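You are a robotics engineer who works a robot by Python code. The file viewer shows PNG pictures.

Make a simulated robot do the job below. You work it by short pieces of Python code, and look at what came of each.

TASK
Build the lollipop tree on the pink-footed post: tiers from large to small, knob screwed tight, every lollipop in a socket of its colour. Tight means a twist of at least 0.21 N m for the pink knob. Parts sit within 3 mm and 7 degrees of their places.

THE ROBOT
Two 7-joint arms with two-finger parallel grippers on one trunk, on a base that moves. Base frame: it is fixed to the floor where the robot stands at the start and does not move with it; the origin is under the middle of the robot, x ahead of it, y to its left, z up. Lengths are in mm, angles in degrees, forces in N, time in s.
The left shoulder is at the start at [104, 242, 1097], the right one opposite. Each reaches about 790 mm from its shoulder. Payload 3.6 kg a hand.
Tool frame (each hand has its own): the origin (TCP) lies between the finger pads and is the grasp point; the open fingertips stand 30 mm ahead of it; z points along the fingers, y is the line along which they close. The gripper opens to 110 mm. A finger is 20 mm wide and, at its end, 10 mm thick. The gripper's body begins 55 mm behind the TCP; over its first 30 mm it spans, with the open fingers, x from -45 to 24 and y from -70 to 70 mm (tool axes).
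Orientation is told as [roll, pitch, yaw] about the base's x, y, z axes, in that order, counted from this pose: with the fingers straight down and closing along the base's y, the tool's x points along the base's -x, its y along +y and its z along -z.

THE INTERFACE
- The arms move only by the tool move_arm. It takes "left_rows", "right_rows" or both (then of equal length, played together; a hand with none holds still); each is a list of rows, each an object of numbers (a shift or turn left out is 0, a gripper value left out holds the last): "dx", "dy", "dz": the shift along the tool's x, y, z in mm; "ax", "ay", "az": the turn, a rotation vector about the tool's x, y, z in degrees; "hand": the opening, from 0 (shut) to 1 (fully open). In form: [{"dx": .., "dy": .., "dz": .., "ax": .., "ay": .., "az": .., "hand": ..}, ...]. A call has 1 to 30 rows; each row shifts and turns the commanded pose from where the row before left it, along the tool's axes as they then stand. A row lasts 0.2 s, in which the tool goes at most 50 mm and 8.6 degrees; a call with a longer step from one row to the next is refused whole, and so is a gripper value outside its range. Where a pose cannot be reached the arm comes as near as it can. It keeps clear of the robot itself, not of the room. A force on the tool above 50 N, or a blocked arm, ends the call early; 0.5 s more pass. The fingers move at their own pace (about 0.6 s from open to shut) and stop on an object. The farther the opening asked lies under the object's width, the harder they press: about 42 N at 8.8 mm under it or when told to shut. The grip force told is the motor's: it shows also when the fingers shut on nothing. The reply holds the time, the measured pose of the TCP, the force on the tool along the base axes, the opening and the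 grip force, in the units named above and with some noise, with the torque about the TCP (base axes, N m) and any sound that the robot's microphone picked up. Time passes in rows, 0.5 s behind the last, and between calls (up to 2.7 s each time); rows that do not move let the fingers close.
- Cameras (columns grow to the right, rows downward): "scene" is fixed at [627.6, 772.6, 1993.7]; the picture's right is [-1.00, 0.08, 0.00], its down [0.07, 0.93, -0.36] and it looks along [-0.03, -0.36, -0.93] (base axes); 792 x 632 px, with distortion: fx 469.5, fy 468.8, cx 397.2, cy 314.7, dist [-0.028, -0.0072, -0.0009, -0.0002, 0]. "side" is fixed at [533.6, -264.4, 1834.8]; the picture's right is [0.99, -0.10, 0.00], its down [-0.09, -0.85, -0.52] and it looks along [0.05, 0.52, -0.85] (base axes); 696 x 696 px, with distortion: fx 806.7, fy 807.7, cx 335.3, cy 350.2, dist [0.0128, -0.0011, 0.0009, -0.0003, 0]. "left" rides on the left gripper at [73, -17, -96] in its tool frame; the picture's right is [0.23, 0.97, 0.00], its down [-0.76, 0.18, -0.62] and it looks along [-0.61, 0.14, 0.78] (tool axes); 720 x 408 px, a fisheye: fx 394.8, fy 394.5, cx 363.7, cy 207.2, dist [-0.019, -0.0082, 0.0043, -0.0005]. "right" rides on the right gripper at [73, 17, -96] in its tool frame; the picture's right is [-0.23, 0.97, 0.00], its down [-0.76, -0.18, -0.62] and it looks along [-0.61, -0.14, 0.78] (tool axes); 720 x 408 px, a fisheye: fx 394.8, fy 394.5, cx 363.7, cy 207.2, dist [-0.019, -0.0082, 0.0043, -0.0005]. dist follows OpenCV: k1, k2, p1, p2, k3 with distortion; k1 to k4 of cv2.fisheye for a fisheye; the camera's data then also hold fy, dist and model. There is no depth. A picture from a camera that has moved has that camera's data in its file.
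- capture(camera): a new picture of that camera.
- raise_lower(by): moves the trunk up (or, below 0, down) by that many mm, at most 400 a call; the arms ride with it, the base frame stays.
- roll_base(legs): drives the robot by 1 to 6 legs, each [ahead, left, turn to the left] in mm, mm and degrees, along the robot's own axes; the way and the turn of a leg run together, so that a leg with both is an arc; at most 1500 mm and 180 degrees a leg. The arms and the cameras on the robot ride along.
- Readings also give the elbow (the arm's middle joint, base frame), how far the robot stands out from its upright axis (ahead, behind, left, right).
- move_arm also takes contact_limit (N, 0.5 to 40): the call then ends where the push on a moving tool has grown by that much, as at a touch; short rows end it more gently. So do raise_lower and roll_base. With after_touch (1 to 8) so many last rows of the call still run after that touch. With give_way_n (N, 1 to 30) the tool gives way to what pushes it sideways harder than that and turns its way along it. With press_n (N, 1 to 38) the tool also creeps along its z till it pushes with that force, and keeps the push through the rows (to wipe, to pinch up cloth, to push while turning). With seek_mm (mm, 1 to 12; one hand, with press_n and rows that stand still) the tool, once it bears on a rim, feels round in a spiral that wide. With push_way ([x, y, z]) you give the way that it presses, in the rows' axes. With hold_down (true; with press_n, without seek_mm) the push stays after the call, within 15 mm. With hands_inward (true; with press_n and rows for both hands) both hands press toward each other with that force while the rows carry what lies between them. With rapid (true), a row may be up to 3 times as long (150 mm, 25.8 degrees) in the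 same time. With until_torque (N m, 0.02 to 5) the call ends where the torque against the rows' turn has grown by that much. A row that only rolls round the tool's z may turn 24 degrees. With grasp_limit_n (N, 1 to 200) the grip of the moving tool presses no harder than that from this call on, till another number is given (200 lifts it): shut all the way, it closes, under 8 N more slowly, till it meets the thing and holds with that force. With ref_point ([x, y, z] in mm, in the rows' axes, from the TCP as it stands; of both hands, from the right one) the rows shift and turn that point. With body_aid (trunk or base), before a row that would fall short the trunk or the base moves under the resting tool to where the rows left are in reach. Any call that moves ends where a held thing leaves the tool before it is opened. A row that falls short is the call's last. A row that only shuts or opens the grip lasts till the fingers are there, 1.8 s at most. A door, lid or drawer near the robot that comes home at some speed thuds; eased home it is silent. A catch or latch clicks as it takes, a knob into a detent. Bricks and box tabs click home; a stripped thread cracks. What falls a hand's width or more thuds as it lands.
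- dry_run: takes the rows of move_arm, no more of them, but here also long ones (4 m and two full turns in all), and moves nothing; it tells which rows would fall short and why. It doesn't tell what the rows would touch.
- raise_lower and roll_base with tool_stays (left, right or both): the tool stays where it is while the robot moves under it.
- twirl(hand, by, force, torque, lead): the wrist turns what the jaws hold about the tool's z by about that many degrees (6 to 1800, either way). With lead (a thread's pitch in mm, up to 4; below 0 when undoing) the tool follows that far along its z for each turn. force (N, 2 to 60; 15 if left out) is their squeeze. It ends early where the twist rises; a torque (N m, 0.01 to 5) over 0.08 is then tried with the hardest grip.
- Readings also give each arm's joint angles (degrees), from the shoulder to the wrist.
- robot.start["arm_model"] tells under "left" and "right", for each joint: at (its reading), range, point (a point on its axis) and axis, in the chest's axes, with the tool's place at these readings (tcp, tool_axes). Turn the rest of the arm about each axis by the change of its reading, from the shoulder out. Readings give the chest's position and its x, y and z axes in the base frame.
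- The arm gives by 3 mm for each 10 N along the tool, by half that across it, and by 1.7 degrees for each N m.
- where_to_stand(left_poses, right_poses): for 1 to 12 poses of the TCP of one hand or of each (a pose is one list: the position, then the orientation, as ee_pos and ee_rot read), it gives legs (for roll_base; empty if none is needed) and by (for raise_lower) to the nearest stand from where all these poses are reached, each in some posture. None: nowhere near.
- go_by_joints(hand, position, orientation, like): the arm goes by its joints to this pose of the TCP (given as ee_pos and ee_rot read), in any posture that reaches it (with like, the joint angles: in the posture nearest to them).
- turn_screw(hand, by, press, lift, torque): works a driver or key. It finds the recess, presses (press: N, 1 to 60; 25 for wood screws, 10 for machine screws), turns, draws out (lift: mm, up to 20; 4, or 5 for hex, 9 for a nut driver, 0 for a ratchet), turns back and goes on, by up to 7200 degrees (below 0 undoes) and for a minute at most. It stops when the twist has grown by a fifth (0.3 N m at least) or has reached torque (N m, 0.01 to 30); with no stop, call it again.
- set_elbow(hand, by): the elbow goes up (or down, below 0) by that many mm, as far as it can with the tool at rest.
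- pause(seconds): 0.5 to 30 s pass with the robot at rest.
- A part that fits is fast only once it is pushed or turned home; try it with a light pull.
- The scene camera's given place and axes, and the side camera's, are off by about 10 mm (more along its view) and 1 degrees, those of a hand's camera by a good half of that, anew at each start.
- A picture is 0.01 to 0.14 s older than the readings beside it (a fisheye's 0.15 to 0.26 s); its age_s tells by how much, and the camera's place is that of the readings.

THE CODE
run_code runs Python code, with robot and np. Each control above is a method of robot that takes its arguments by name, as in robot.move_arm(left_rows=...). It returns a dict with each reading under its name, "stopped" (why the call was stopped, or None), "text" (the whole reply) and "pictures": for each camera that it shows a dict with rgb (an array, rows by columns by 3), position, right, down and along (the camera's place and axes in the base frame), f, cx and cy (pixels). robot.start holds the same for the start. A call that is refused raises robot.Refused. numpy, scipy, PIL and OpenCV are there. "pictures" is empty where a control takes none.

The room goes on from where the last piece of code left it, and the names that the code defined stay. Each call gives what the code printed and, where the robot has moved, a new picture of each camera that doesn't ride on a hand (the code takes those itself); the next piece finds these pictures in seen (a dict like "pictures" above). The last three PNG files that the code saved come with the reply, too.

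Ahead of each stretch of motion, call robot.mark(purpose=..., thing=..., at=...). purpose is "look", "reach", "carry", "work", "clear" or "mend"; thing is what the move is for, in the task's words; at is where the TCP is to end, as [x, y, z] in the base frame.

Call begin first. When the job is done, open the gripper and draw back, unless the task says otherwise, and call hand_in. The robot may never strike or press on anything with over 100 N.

Request:
begin()

```text
The code runs in /workdir/runs/start0.
t: 0.0
left_ee_pos: [285.0, 201.8, 1271.1]
left_ee_rot: [-0.1, 0.1, 0.1]
left_wrist_force: [-0.2, -0.5, 0.3]
left_moment: [0.01, 0.03, -0.03]
left_gripper_width: 110.1
left_grasp_force: 0.0
left_joint angles: [163.6, 44.4, -85.2, 105.7, -100.4, 159.7, -171.1]
left_elbow: [225.5, 439.9, 1306.4]
right_ee_pos: [343.3, -60.9, 1220.4]
right_ee_rot: [0.0, 0.1, 0.0]
right_wrist_force: [0.2, -0.4, 0.2]
right_moment: [0.0, 0.03, -0.02]
right_gripper_width: 109.9
right_grasp_force: 0.1
right_joint angles: [148.4, 22.0, -80.0, 99.2, -92.6, 134.3, -141.9]
right_elbow: [311.5, -333.7, 1313.2]
trunk travel left (down, up): [-215.0, 548.0]
robot x, y, heading: [-1.7, 2.3, 0.1]
stands out: [401.0, 287.0, 505.0, 394.0]
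chest position: [85.6, 0.7, 1100.1]
chest axes: [[0.972, 0.0, -0.2349], [0.0, 1.0, -0.0001], [0.2349, 0.0001, 0.972]]
at 0 s; pictures: scene, side
```

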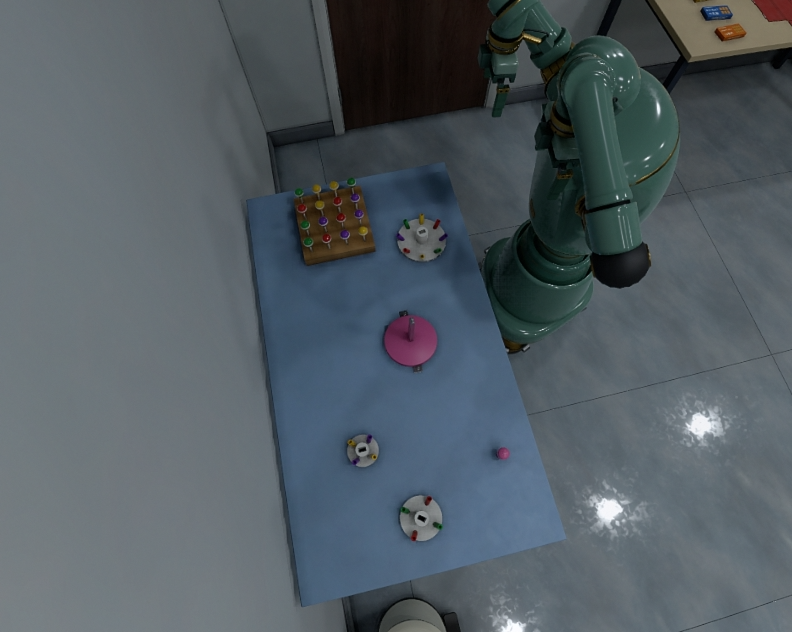

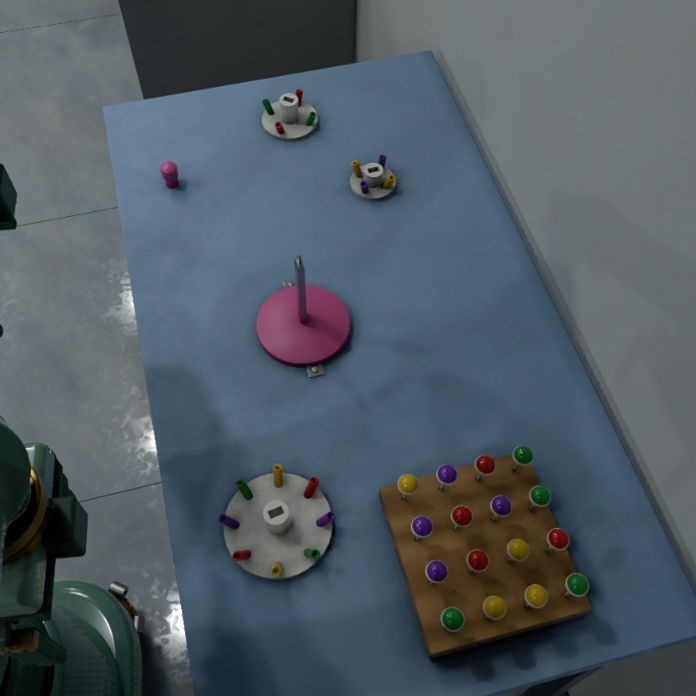

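```python
import numpy as np, cv2, json
from PIL import Image
S=robot.start
print(S.keys())
for k,v in S.items():
    if k not in('pictures','text'): print(k, v)
for c,p in S['pictures'].items():
    print(c,{k:(v if k!='rgb' else v.shape) for k,v in p.items()})
def crop(img,x0,y0,x1,y1,s,name,grid=0):
    a=img[y0:y1,x0:x1]
    a=cv2.resize(a,None,fx=s,fy=s,interpolation=cv2.INTER_CUBIC)
    Image.fromarray(a).save(name)
P0=S['pictures']
crop(P0['side']['rgb'],200,430,620,680,3,'a.png')
crop(P0['side']['rgb'],140,70,420,390,4,'b.png')
crop(P0['scene']['rgb'],280,160,540,560,3,'c.png')
```

```text
dict_keys(['stopped', 'text', 't', 'left_ee_pos', 'left_ee_rot', 'left_wrist_force', 'left_moment', 'left_gripper_width', 'left_grasp_force', 'left_joint angles', 'left_elbow', 'right_ee_pos', 'right_ee_rot', 'right_wrist_force', 'right_moment', 'right_gripper_width', 'right_grasp_force', 'right_joint angles', 'right_elbow', 'trunk travel left (down, up)', 'robot x, y, heading', 'stands out', 'chest position', 'chest axes', 'pictures', 'arm_model'])
stopped None
t 0.0
left_ee_pos [285.0, 201.8, 1271.1]
left_ee_rot [-0.1, 0.1, 0.1]
left_wrist_force [-0.2, -0.5, 0.3]
left_moment [0.01, 0.03, -0.03]
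left_gripper_width 110.1
left_grasp_force 0.0
left_joint angles [163.6, 44.4, -85.2, 105.7, -100.4, 159.7, -171.1]
left_elbow [225.5, 439.9, 1306.4]
right_ee_pos [343.3, -60.9, 1220.4]
right_ee_rot [0.0, 0.1, 0.0]
right_wrist_force [0.2, -0.4, 0.2]
right_moment [0.0, 0.03, -0.02]
right_gripper_width 109.9
right_grasp_force 0.1
right_joint angles [148.4, 22.0, -80.0, 99.2, -92.6, 134.3, -141.9]
right_elbow [311.5, -333.7, 1313.2]
trunk travel left (down, up) [-215.0, 548.0]
robot x, y, heading [-1.7, 2.3, 0.1]
stands out [401.0, 287.0, 505.0, 394.0]
chest position [85.6, 0.7, 1100.1]
chest axes [[0.972, 0.0, -0.2349], [0.0, 1.0, -0.0001], [0.2349, 0.0001, 0.972]]
arm_model {'left': {'at': [163.57, 44.4, -85.19, 105.73, -100.36, 159.67, -171.1], 'range': [[-66.0, 170.0], [-23.0, 147.0], [-147.0, 147.0], [2.0, 144.0], [-164.0, 164.0], [-164.0, 164.0], [-172.0, 172.0]], 'point': [[19.4, 173.6, 0.2], [19.4, 241.6, 0.2], [38.3, 307.1, 64.3], [85.7, 439.2, 234.2], [97.6, 372.5, 303.2], [108.9, 201.2, 397.4], [121.8, 201.1, 343.9]], 'axis': [[0.0, -1.0, -0.0001], [-0.9593, 0.0, 0.2824], [-0.2017, -0.6996, -0.6854], [0.9725, -0.0598, -0.2252], [-0.0575, 0.875, -0.4808], [0.0121, 0.8562, 0.5165], [-0.2344, 0.0011, 0.9721]], 'slides': [False, False, False, False, False, False, False], 'tcp': [153.4, 201.0, 212.7], 'tool_axes': [[-0.9721, -0.0014, -0.2344], [-0.0011, 1.0, -0.0014], [0.2344, -0.0011, -0.9721]]}, 'right': {'at': [148.37, 22.01, -80.04, 99.17, -92.62, 134.31, -141.9], 'range': [[-66.0, 170.0], [-23.0, 147.0], [-147.0, 147.0], [2.0, 144.0], [-164.0, 164.0], [-164.0, 164.0], [-172.0, 172.0]], 'point': [[19.4, -173.8, 0.2], [19.4, -241.8, 0.1], [64.9, -276.9, 74.1], [172.3, -332.1, 258.3], [183.6, -250.1, 308.2], [177.3, -61.8, 361.9], [190.2, -61.8, 308.4]], 'axis': [[0.0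, -1.0, -0.0001], [0.8517, 0.0001, -0.524], [0.4858, -0.3748, 0.7896], [-0.8728, -0.1604, 0.4609], [-0.0319, 0.9612, 0.274], [-0.4026, 0.6813, -0.6113], [0.2343, 0.0002, -0.9722]], 'slides': [False, False, False, False, False, False, False], 'tcp': [221.8, -61.8, 177.1], 'tool_axes': [[-0.9722, -0.0005, -0.2343], [-0.0006, 1.0, 0.0001], [0.2343, 0.0002, -0.9722]]}}
scene {'position': array([ 627.6,  772.6, 1993.7]), 'right': array([-0.9971,  0.0762,  0.    ]), 'down': array([ 0.071 ,  0.9293, -0.3624]), 'along': array([-0.0276, -0.3614, -0.932 ]), 'f': 469.5, 'cx': 397.2, 'cy': 314.7, 'fy': 468.8, 'dist': array([-0.028 , -0.0072, -0.0009, -0.0002,  0.    ]), 'model': 'radial', 'age_s': 0.037, 'rgb': (632, 792, 3)}
right {'position': array([ 271.3,  -43.3, 1317.3]), 'right': array([2.254e-01, 9.743e-01, 3.000e-04]), 'down': array([ 0.7629, -0.1768,  0.6219]), 'along': array([ 0.6059, -0.1399, -0.7831]), 'f': 394.8, 'cx': 363.7, 'cy': 207.2, 'fy': 394.5, 'dist': array([-0.019 , -0.0082,  0.0043, -0.0005]), 'model': 'fisheye', 'age_s': 0.21, 'rgb': (408, 720, 3)}
left {'position': array([ 211.8,  184.7, 1367.6]), 'right': array([-0.2289,  0.9734, -0.0021]), 'down': array([0.7615, 0.1803, 0.6226]), 'along': array([ 0.6064,  0.141 , -0.7826]), 'f': 394.8, 'cx': 363.7, 'cy': 207.2, 'fy': 394.5, 'dist': array([-0.019 , -0.0082,  0.0043, -0.0005]), 'model': 'fisheye', 'age_s': 0.168, 'rgb': (408, 720, 3)}
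side {'position': array([ 533.6, -264.4, 1834.8]), 'right': array([ 0.9945, -0.105 ,  0.    ]), 'down': array([-0.0896, -0.8482, -0.522 ]), 'along': array([ 0.0548,  0.5191, -0.853 ]), 'f': 806.7, 'cx': 335.3, 'cy': 350.2, 'fy': 807.7, 'dist': array([ 0.0128, -0.0011,  0.0009, -0.0003,  0.    ]), 'model': 'radial', 'age_s': 0.043, 'rgb': (696, 696, 3)}
at 0 s; pictures: a.png, b.png, c.png
```

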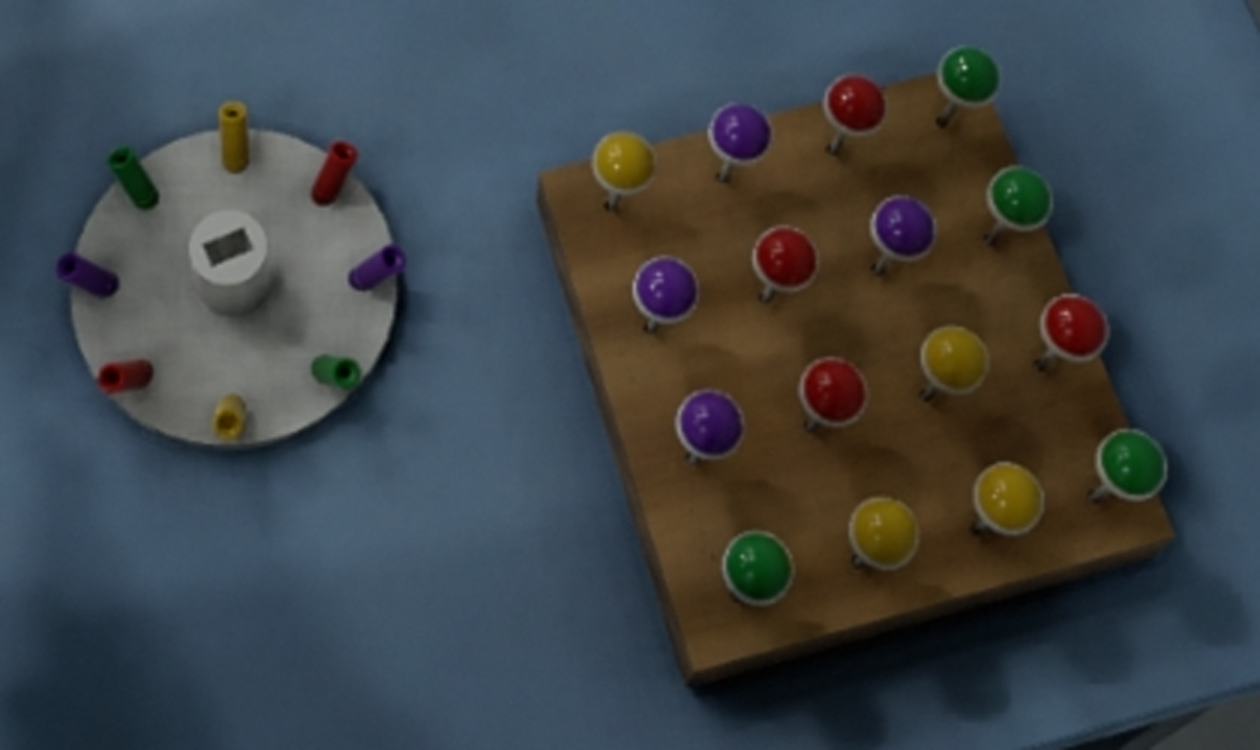

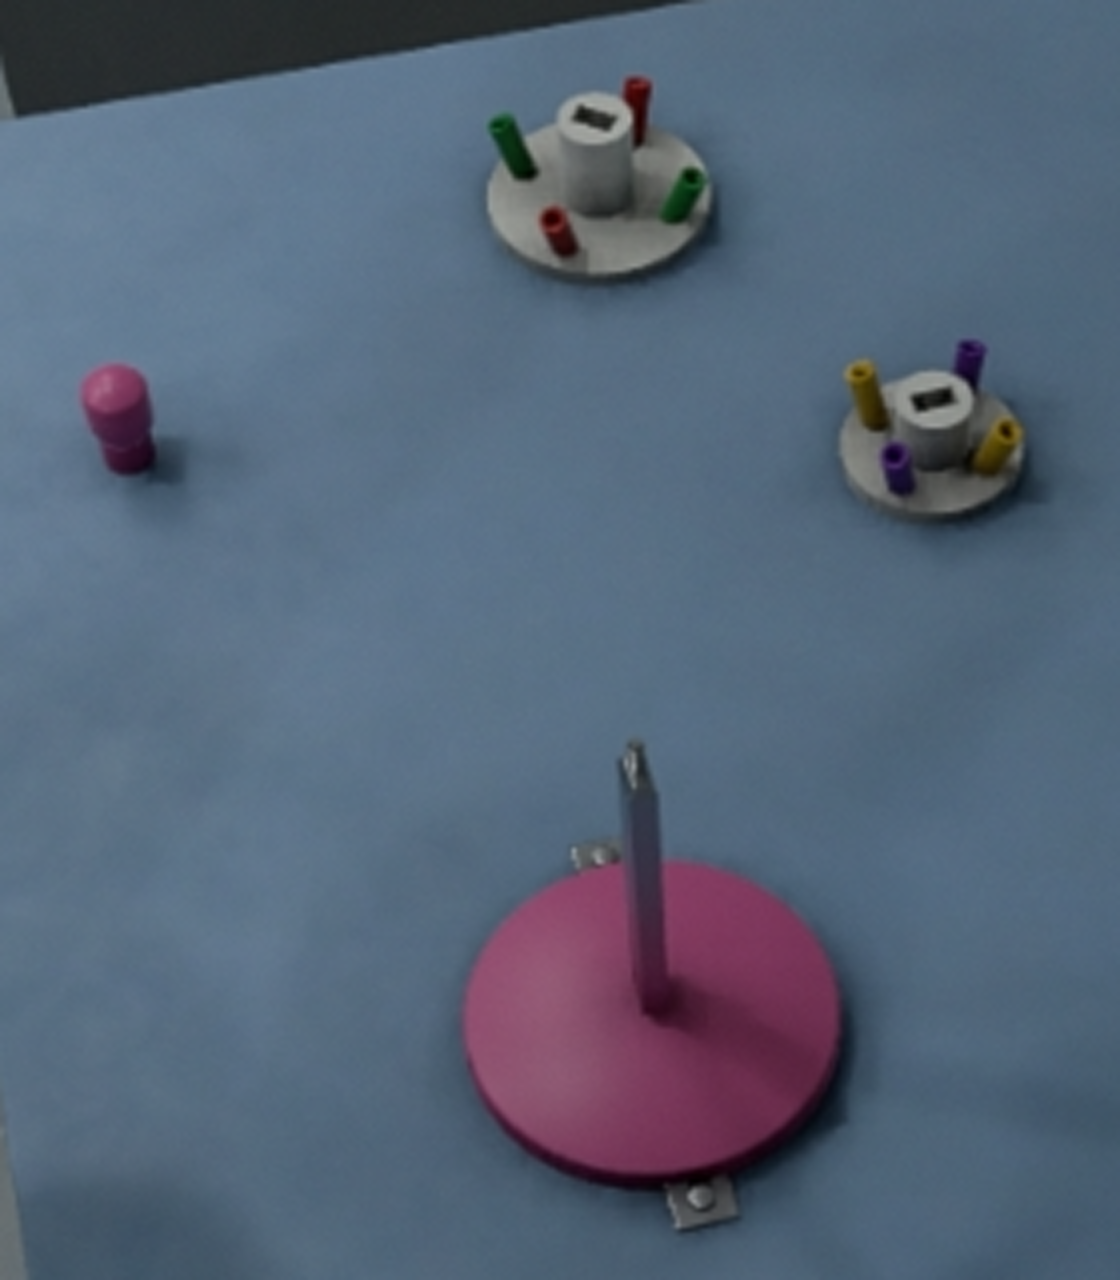

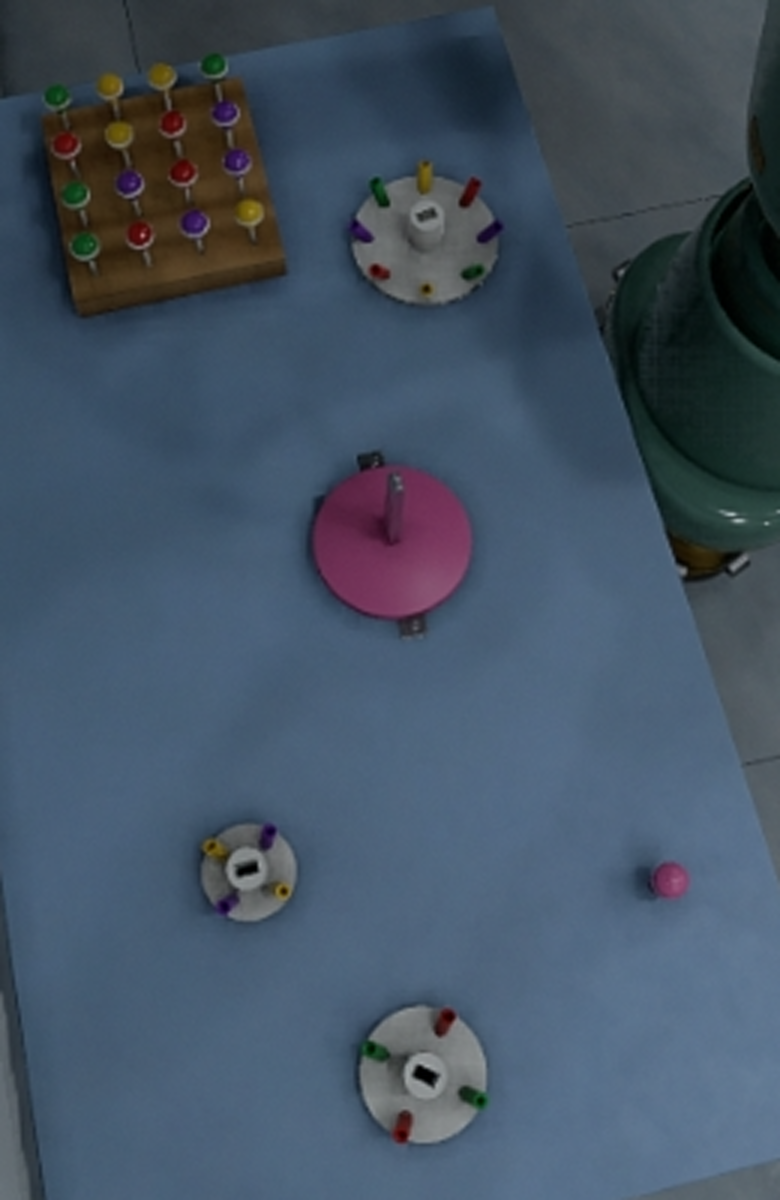

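```python
from scipy.spatial.transform import Rotation as Rot
from scipy.optimize import least_squares
def camR(p): return np.array([p['right'],p['down'],p['along']],float)  # rows
def K_(p): return np.array([[p['f'],0,p['cx']],[0,p['fy'],p['cy']],[0,0,1.]])
def proj(p,X):
    X=np.atleast_2d(np.array(X,float))
    Xc=(X-p['position'])@camR(p).T
    x=Xc[:,0]/Xc[:,2]; y=Xc[:,1]/Xc[:,2]
    d=p['dist']
    if p['model']=='fisheye':
        rr=np.hypot(Xc[:,0],Xc[:,1])+1e-12
        th=np.arctan2(rr,Xc[:,2])
        td=th*(1+d[0]*th**2+d[1]*th**4+d[2]*th**6+d[3]*th**8)
        xd=Xc[:,0]/rr*td; yd=Xc[:,1]/rr*td
    else:
        r2=x*x+y*y
        k=1+d[0]*r2+d[1]*r2**2+d[4]*r2**3
        xd=x*k+2*d[2]*x*y+d[3]*(r2+2*x*x); yd=y*k+d[2]*(r2+2*y*y)+2*d[3]*x*y
    return np.c_[p['f']*xd+p['cx'],p['fy']*yd+p['cy']]
def ray(p,uv):
    uv=np.atleast_2d(np.array(uv,float))
    if p['model']=='fisheye':
        xd=(uv[:,0]-p['cx'])/p['f']; yd=(uv[:,1]-p['cy'])/p['fy']
        td=np.hypot(xd,yd)+1e-12; th=td.copy(); d=p['dist']
        for _ in range(20):
            th=td/(1+d[0]*th**2+d[1]*th**4+d[2]*th**6+d[3]*th**8)
        v=np.c_[np.sin(th)*xd/td,np.sin(th)*yd/td,np.cos(th)]
    else:
        n=cv2.undistortPoints(uv.reshape(-1,1,2),K_(p),np.array(p['dist'])).reshape(-1,2)
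        v=np.c_[n,np.ones(len(n))]
    v=v@camR(p); return v/np.linalg.norm(v,axis=1,keepdims=True)
def onz(p,uv,z):
    v=ray(p,uv); t=(z-p['position'][2])/v[:,2]
    return p['position']+v*t[:,None]
def tri(obs):
    A=np.zeros((3,3));b=np.zeros(3)
    for p,uv in obs:
        v=ray(p,uv)[0]; M=np.eye(3)-np.outer(v,v); A+=M; b+=M@p['position']
    X=np.linalg.solve(A,b)
    return X,[np.round(proj(p,X)[0]-uv,1) for p,uv in obs]
r=robot.capture(camera='left'); print(r.keys()); print(r['text'])
Image.fromarray(cv2.resize(r['pictures']['left']['rgb'],None,fx=2,fy=2,interpolation=cv2.INTER_CUBIC)).save('a.png')
r=robot.capture(camera='right'); print(r['text'])
Image.fromarray(cv2.resize(r['pictures']['right']['rgb'],None,fx=2,fy=2,interpolation=cv2.INTER_CUBIC)).save('b.png')
sc,sd=P0['scene'],P0['side']
for n,a,b in [('knob',(503.3,453.3),(169,169)),('hubL',(422.3,231.5),(276,512)),('hubM',(421.8,518.4),(288.7,99.5)),('hubS',(362.2,449.7),(373.3,169.7)),('posttop',(411.8,319.5),(298.7,260)),
  ('lolY',(363,231),(408,483.5)),('lolG',(308.3,241.7),(523,455)),('lolG2',(299,192),(577,584.5)),('lolG3',(351.5,181.7),(452.5,619)),
  ('tab1',(565,539),(104,107)),('tab2',(303,606),(432,51)),('scr1',(417.7,368.5),(290,284)),('scr2',(403.5,313.5),(315.3,369))]:
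    print(n,*tri([(sc,a),(sd,b)]))
```

```text
dict_keys(['stopped', 'text', 'taken', 'pictures'])
taken
taken
knob [368.19883228 698.90922743 863.27798349] [array([ 2.6, -0.2]), array([3.8, 0.5])]
hubL [501.69992814  95.49008596 868.69605578] [array([ 1.6, -0.1]), array([ 3.7, -0. ])]
hubM [572.91722179 823.17802468 880.89099099] [array([ 2.1, -0. ]), array([2.7, 0.1])]
hubS [697.81739704 665.30691237 861.86982254] [array([1.5, 0. ]), array([ 2.1, -0.1])]
posttop [559.92869994 396.2822787  985.34416426] [array([ 2.3, -0.1]), array([4., 0.])]
lolY [665.32389535 102.52403625 902.5192095 ] [array([1.1, 0.1]), array([ 2.5, -0.1])]
lolG [813.00360111 124.76721467 903.62882652] [array([0.7, 0.1]), array([ 1.5, -0.1])]
lolG2 [838.92561402 -38.73935382 899.86135073] [array([0.5, 0.1]), array([ 1.3, -0.1])]
lolG3 [690.35538072 -62.05417966 899.79076181] [array([0.9, 0.1]), array([ 2.2, -0.1])]
tab1 [247.70569643 895.69485171 828.43195326] [array([ 3.3, -0.1]), array([4.1, 0.8])]
tab2 [848.08034395 982.2715727  832.26847244] [array([-0.1, -0. ]), array([-0.1,  0.1])]
scr1 [546.83539686 472.4717556  829.80568487] [array([ 2.1, -0.1]), array([3.5, 0.1])]
scr2 [571.16127061 319.00591731 828.54413885] [array([ 1.8, -0. ]), array([ 3.4, -0. ])]
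at 0 s; pictures: a.png, b.png
```

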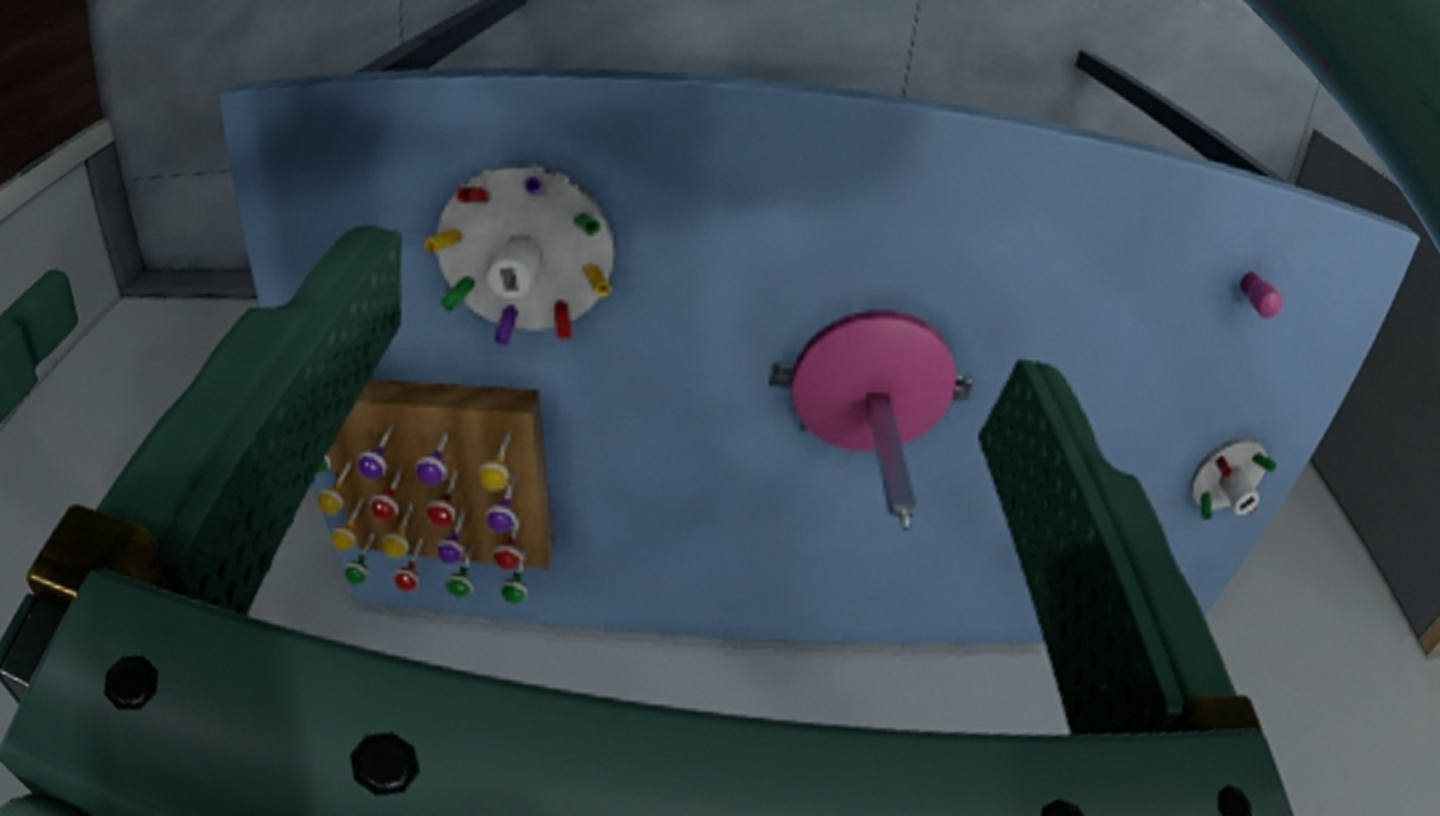

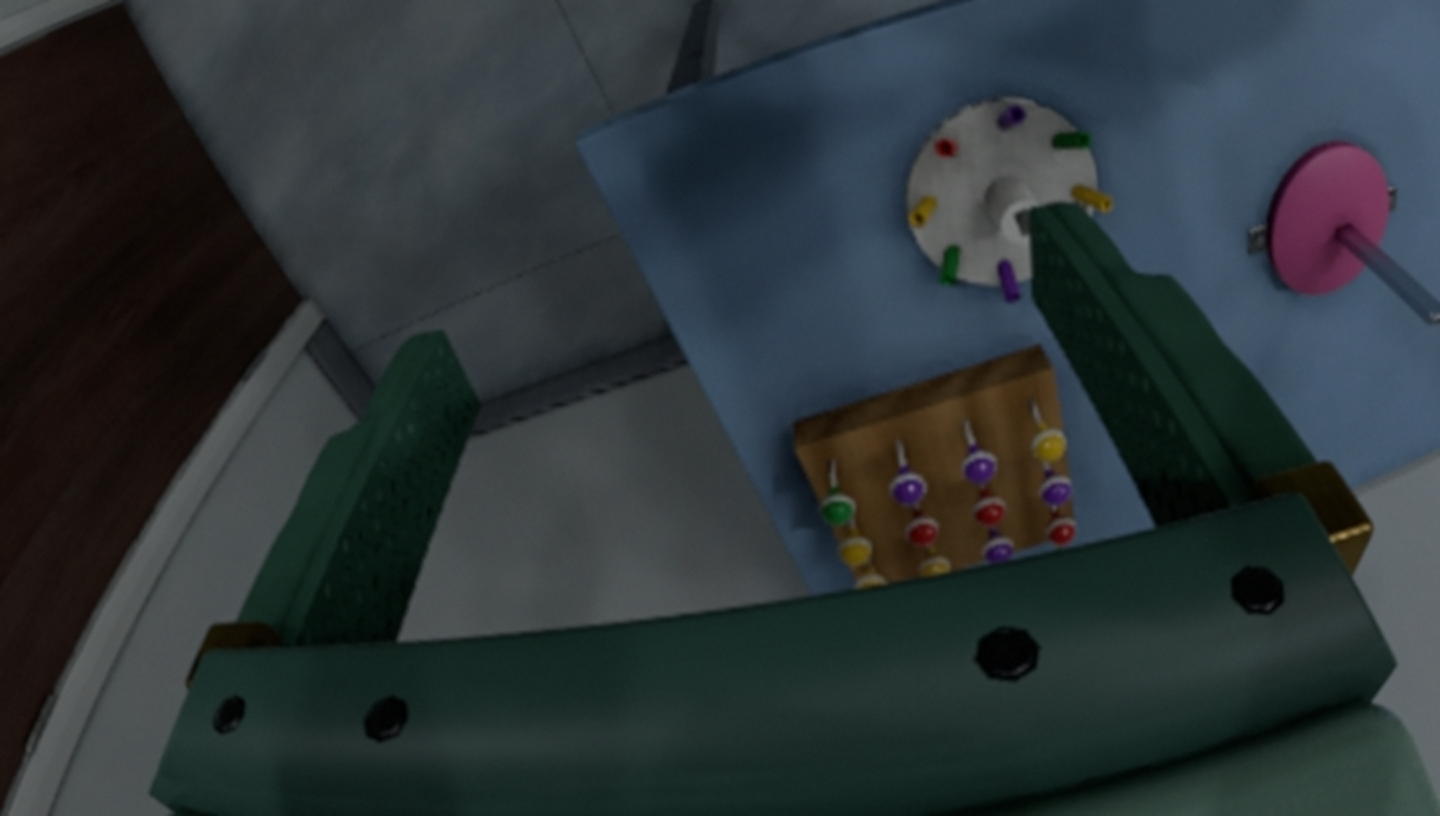

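```python
import time, pickle
def cap(c,n=6):
    ps=[robot.capture(camera=c)['pictures'][c] for _ in range(n)]
    p=dict(ps[-1]); p['rgb']=np.mean([q['rgb'].astype(np.float32) for q in ps],0)
    for k in ('position','right','down','along'):
        p[k]=np.mean([q[k] for q in ps],0)
    U,_,Vt=np.linalg.svd(camR(p)); Rm=U@Vt; p['right'],p['down'],p['along']=Rm
    p['cam']=c; p['spread']=np.std([q['position'] for q in ps],0)
    p['noise']=float(np.mean(np.std([q['rgb'].astype(np.float32) for q in ps],0)))
    return p
def zoom(p,x0,y0,x1,y1,s,gain=1.4,pts=None,grid=10,lines=None):
    img=p['rgb'] if isinstance(p,dict) else p
    x0,y0,x1,y1=[int(round(v)) for v in (x0,y0,x1,y1)]
    M=np.array([[1/s,0,x0-0.5+0.5/s],[0,1/s,y0-0.5+0.5/s]])
    a=cv2.warpAffine(img.astype(np.float32),M,(int((x1-x0)*s),int((y1-y0)*s)),flags=cv2.INTER_CUBIC|cv2.WARP_INVERSE_MAP)
    a=np.clip(255*(np.clip(a*gain,0,255)/255)**0.85,0,255).astype(np.uint8).copy()
    f=lambda u,v:((u-x0+0.5)*s-0.5,(v-y0+0.5)*s-0.5)
    if grid:
        for u in range(-(-x0//grid)*grid,x1,grid):
            X=int(round(f(u,0)[0])); cv2.line(a,(X,0),(X,8),(255,255,0),1); cv2.putText(a,str(u),(X-12,20),0,0.4,(255,255,0),1)
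        for v in range(-(-y0//grid)*grid,y1,grid):
            Y=int(round(f(0,v)[1])); cv2.line(a,(0,Y),(8,Y),(255,255,0),1); cv2.putText(a,str(v),(10,Y+4),0,0.4,(255,255,0),1)
    if pts is not None:
        for u,v in np.atleast_2d(pts):
            X,Y=f(u,v); cv2.circle(a,(int(X*16),int(Y*16)),24,(0,255,255),-1,cv2.LINE_AA,4)
    if lines is not None:
        for L in lines:
            q=np.array([f(u,v) for u,v in L]); cv2.polylines(a,[(q*16).astype(np.int32)],False,(0,255,255),1,cv2.LINE_AA,4)
    return a
def save(a,n): Image.fromarray(a).save(n)
def tile(L,cols):
    h=max(a.shape[0] for a in L); w=max(a.shape[1] for a in L); rows=-(-len(L)//cols)
    o=np.zeros((rows*(h+4),cols*(w+4),3),np.uint8)
    for i,a in enumerate(L):
        r_,c_=divmod(i,cols); o[r_*(h+4):r_*(h+4)+a.shape[0],c_*(w+4):c_*(w+4)+a.shape[1]]=a
    return o
t0=time.time()
V0={c:cap(c,10) for c in ('scene','side','left','right')}
print(time.time()-t0,{c:(V0[c]['spread'],V0[c]['noise']) for c in V0})
save(tile([zoom(V0['side'],210,455,345,590,5),zoom(V0['scene'],390,205,455,270,10),zoom(V0['left'],205,75,315,185,6),zoom(V0['right'],447,40,562,155,6)],2),'a.png')
save(tile([zoom(V0['side'],245,245,365,385,5),zoom(V0['scene'],378,305,445,375,10),zoom(V0['left'],378,148,495,270,6),zoom(V0['right'],615,60,720,170,6)],2),'b.png')
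```

```text
25.989487886428833 {'scene': (array([1.13686838e-13, 1.13686838e-13, 2.27373675e-13]), 0.7059261202812195), 'side': (array([1.13686838e-13, 5.68434189e-14, 2.27373675e-13]), 0.7426220178604126), 'left': (array([0.00000000e+00, 2.84217094e-14, 2.27373675e-13]), 3.3237199783325195), 'right': (array([5.68434189e-14, 7.10542736e-15, 2.27373675e-13]), 2.56355619430542)}
at 0 s; pictures: a.png, b.png
```

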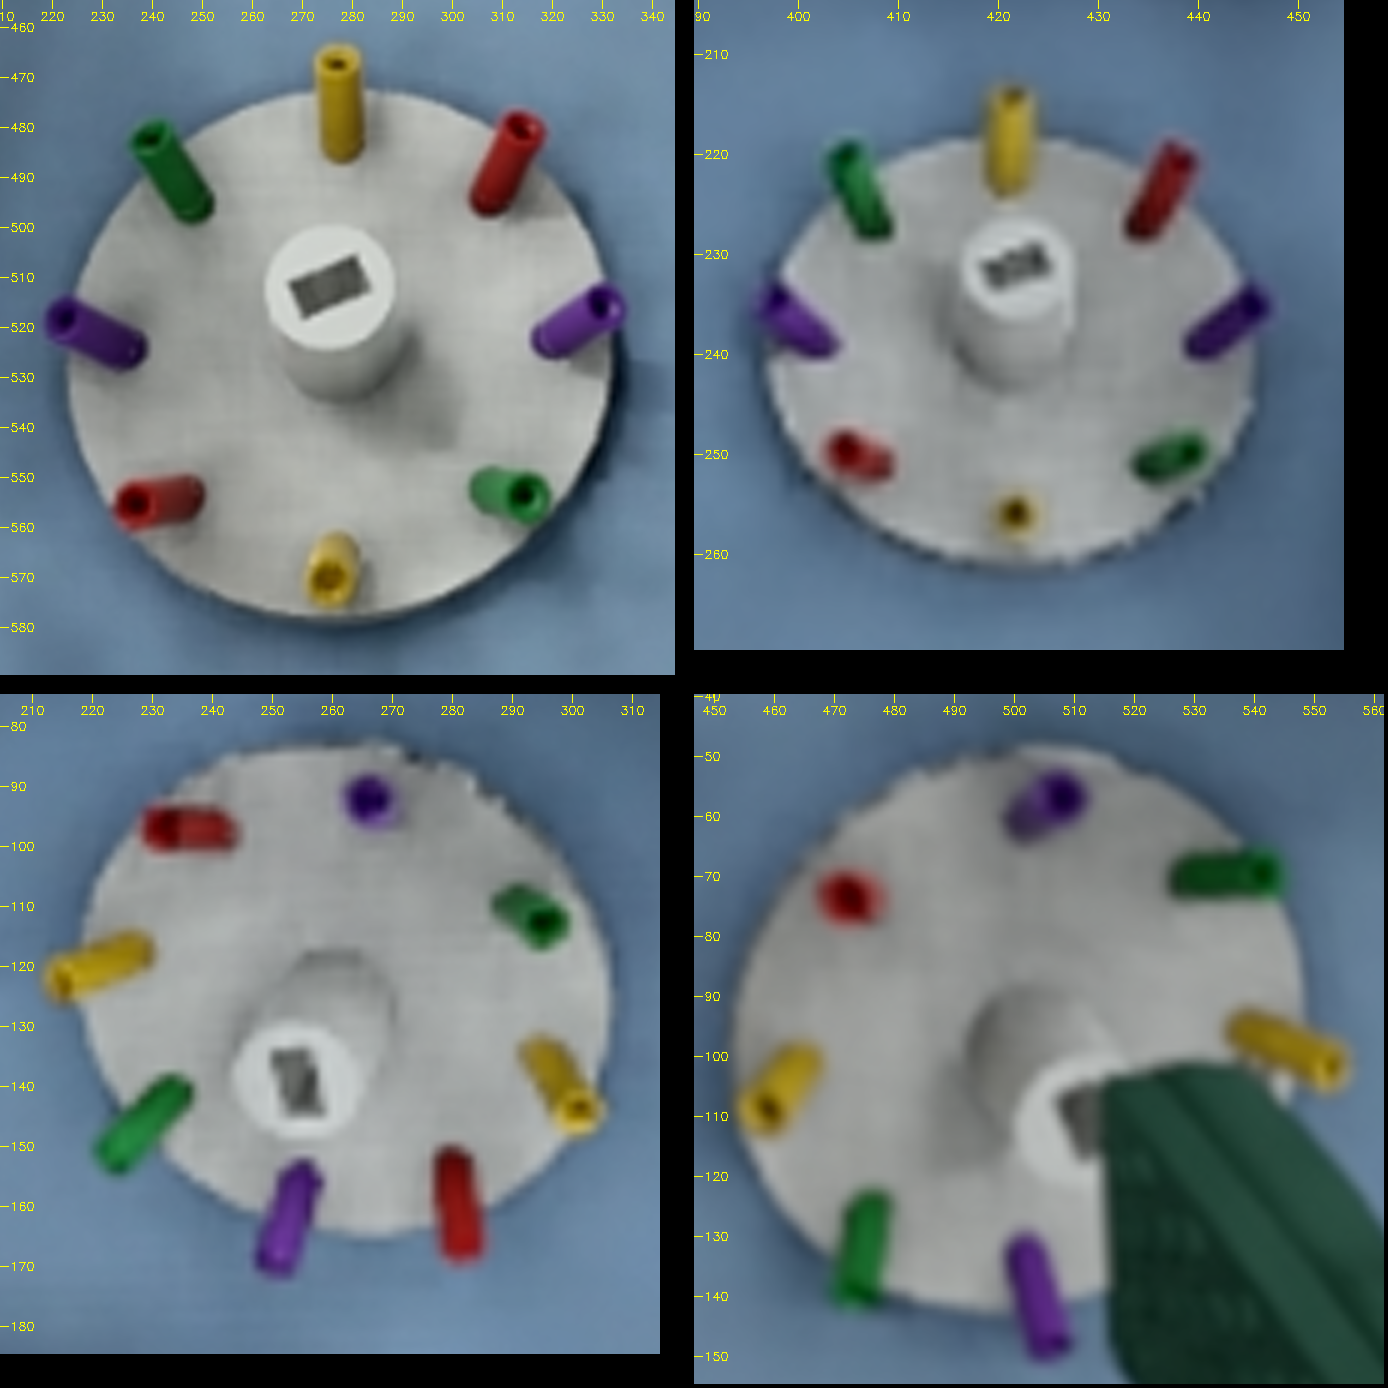

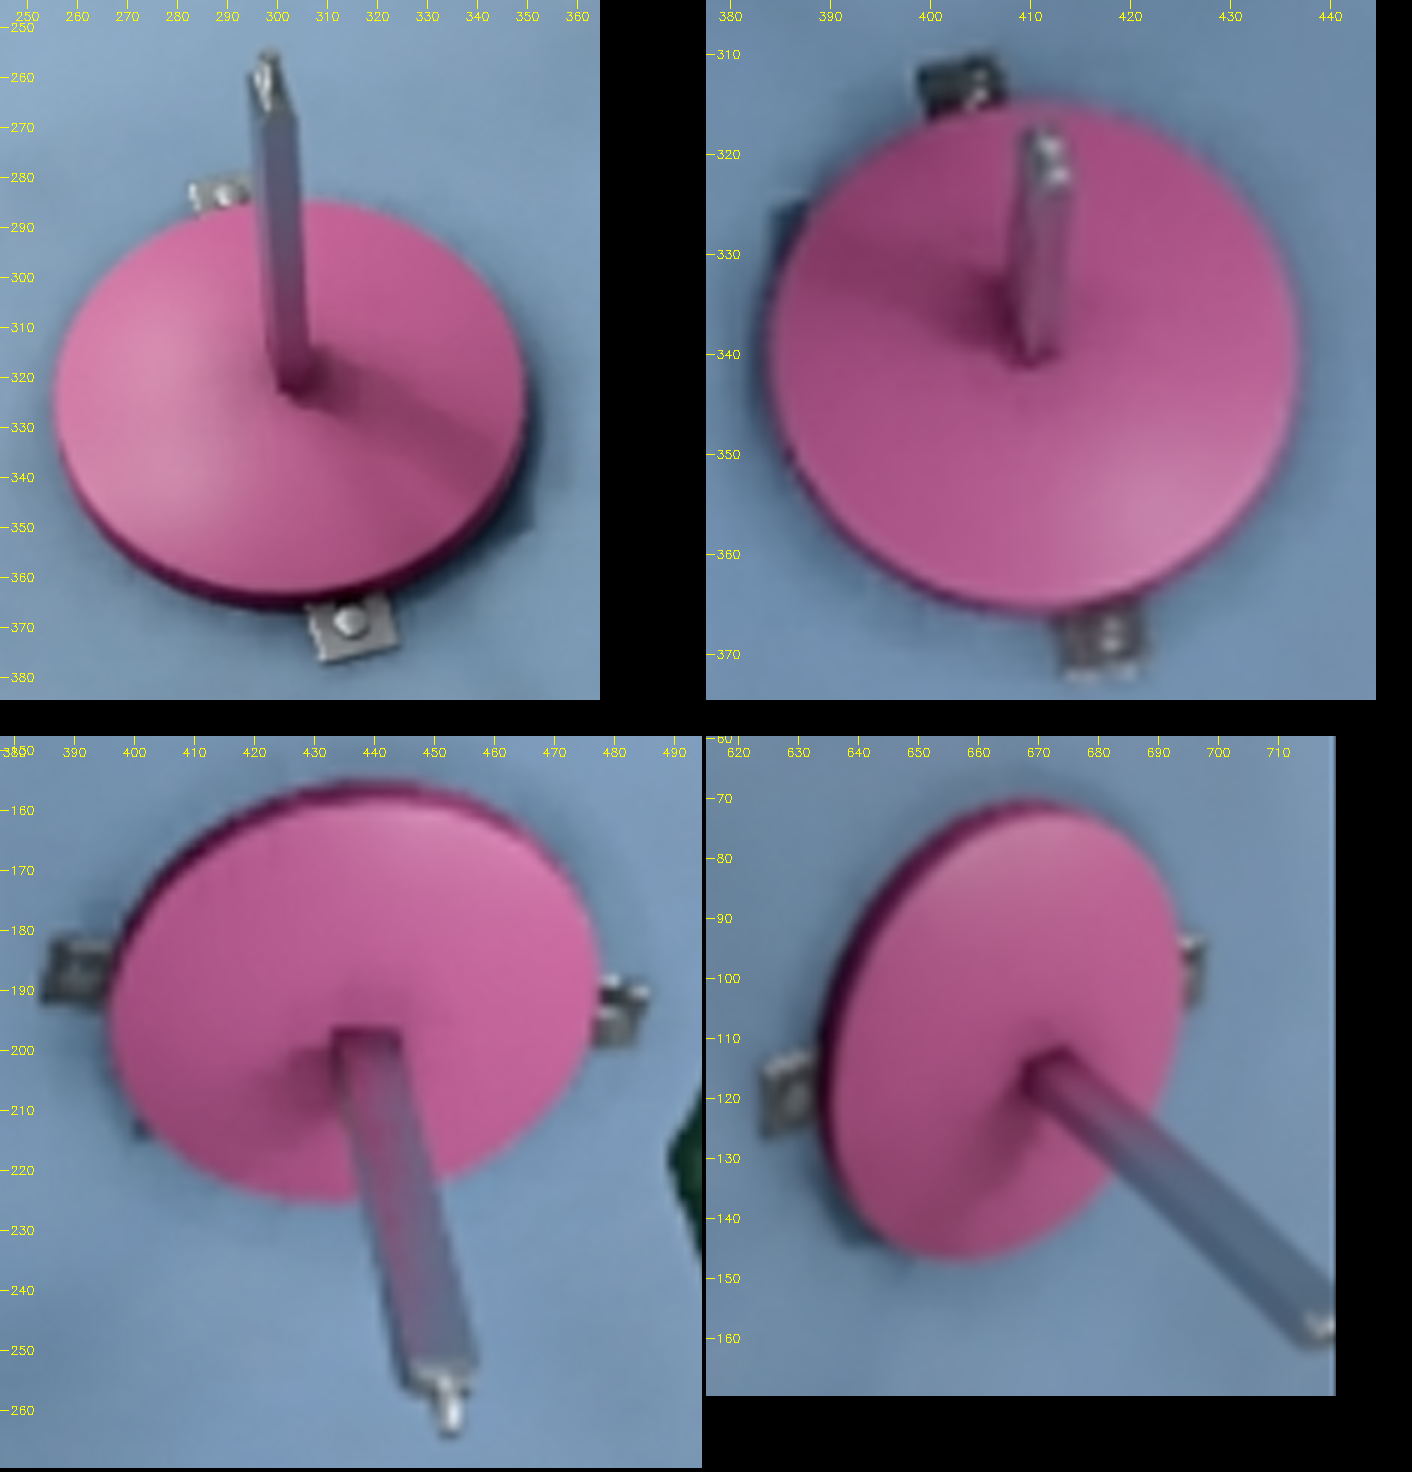

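```python
save(tile([zoom(V0['side'],255,82,325,145,9),zoom(V0['scene'],393,490,450,547,10),zoom(V0['side'],343,148,403,205,10),zoom(V0['scene'],340,428,387,473,12)],2),'a.png')
save(tile([zoom(V0['side'],150,152,190,195,12),zoom(V0['scene'],490,440,516,466,18),zoom(V0['left'],610,128,650,168,12),zoom(V0['left'],590,213,645,268,10)],2),'b.png')
save(tile([zoom(V0['left'],150,180,290,310,7,gain=1.6),zoom(V0['right'],390,165,550,300,6,gain=1.8)],1),'c.png')
```

```text
at 0 s; pictures: a.png, b.png, c.png
```

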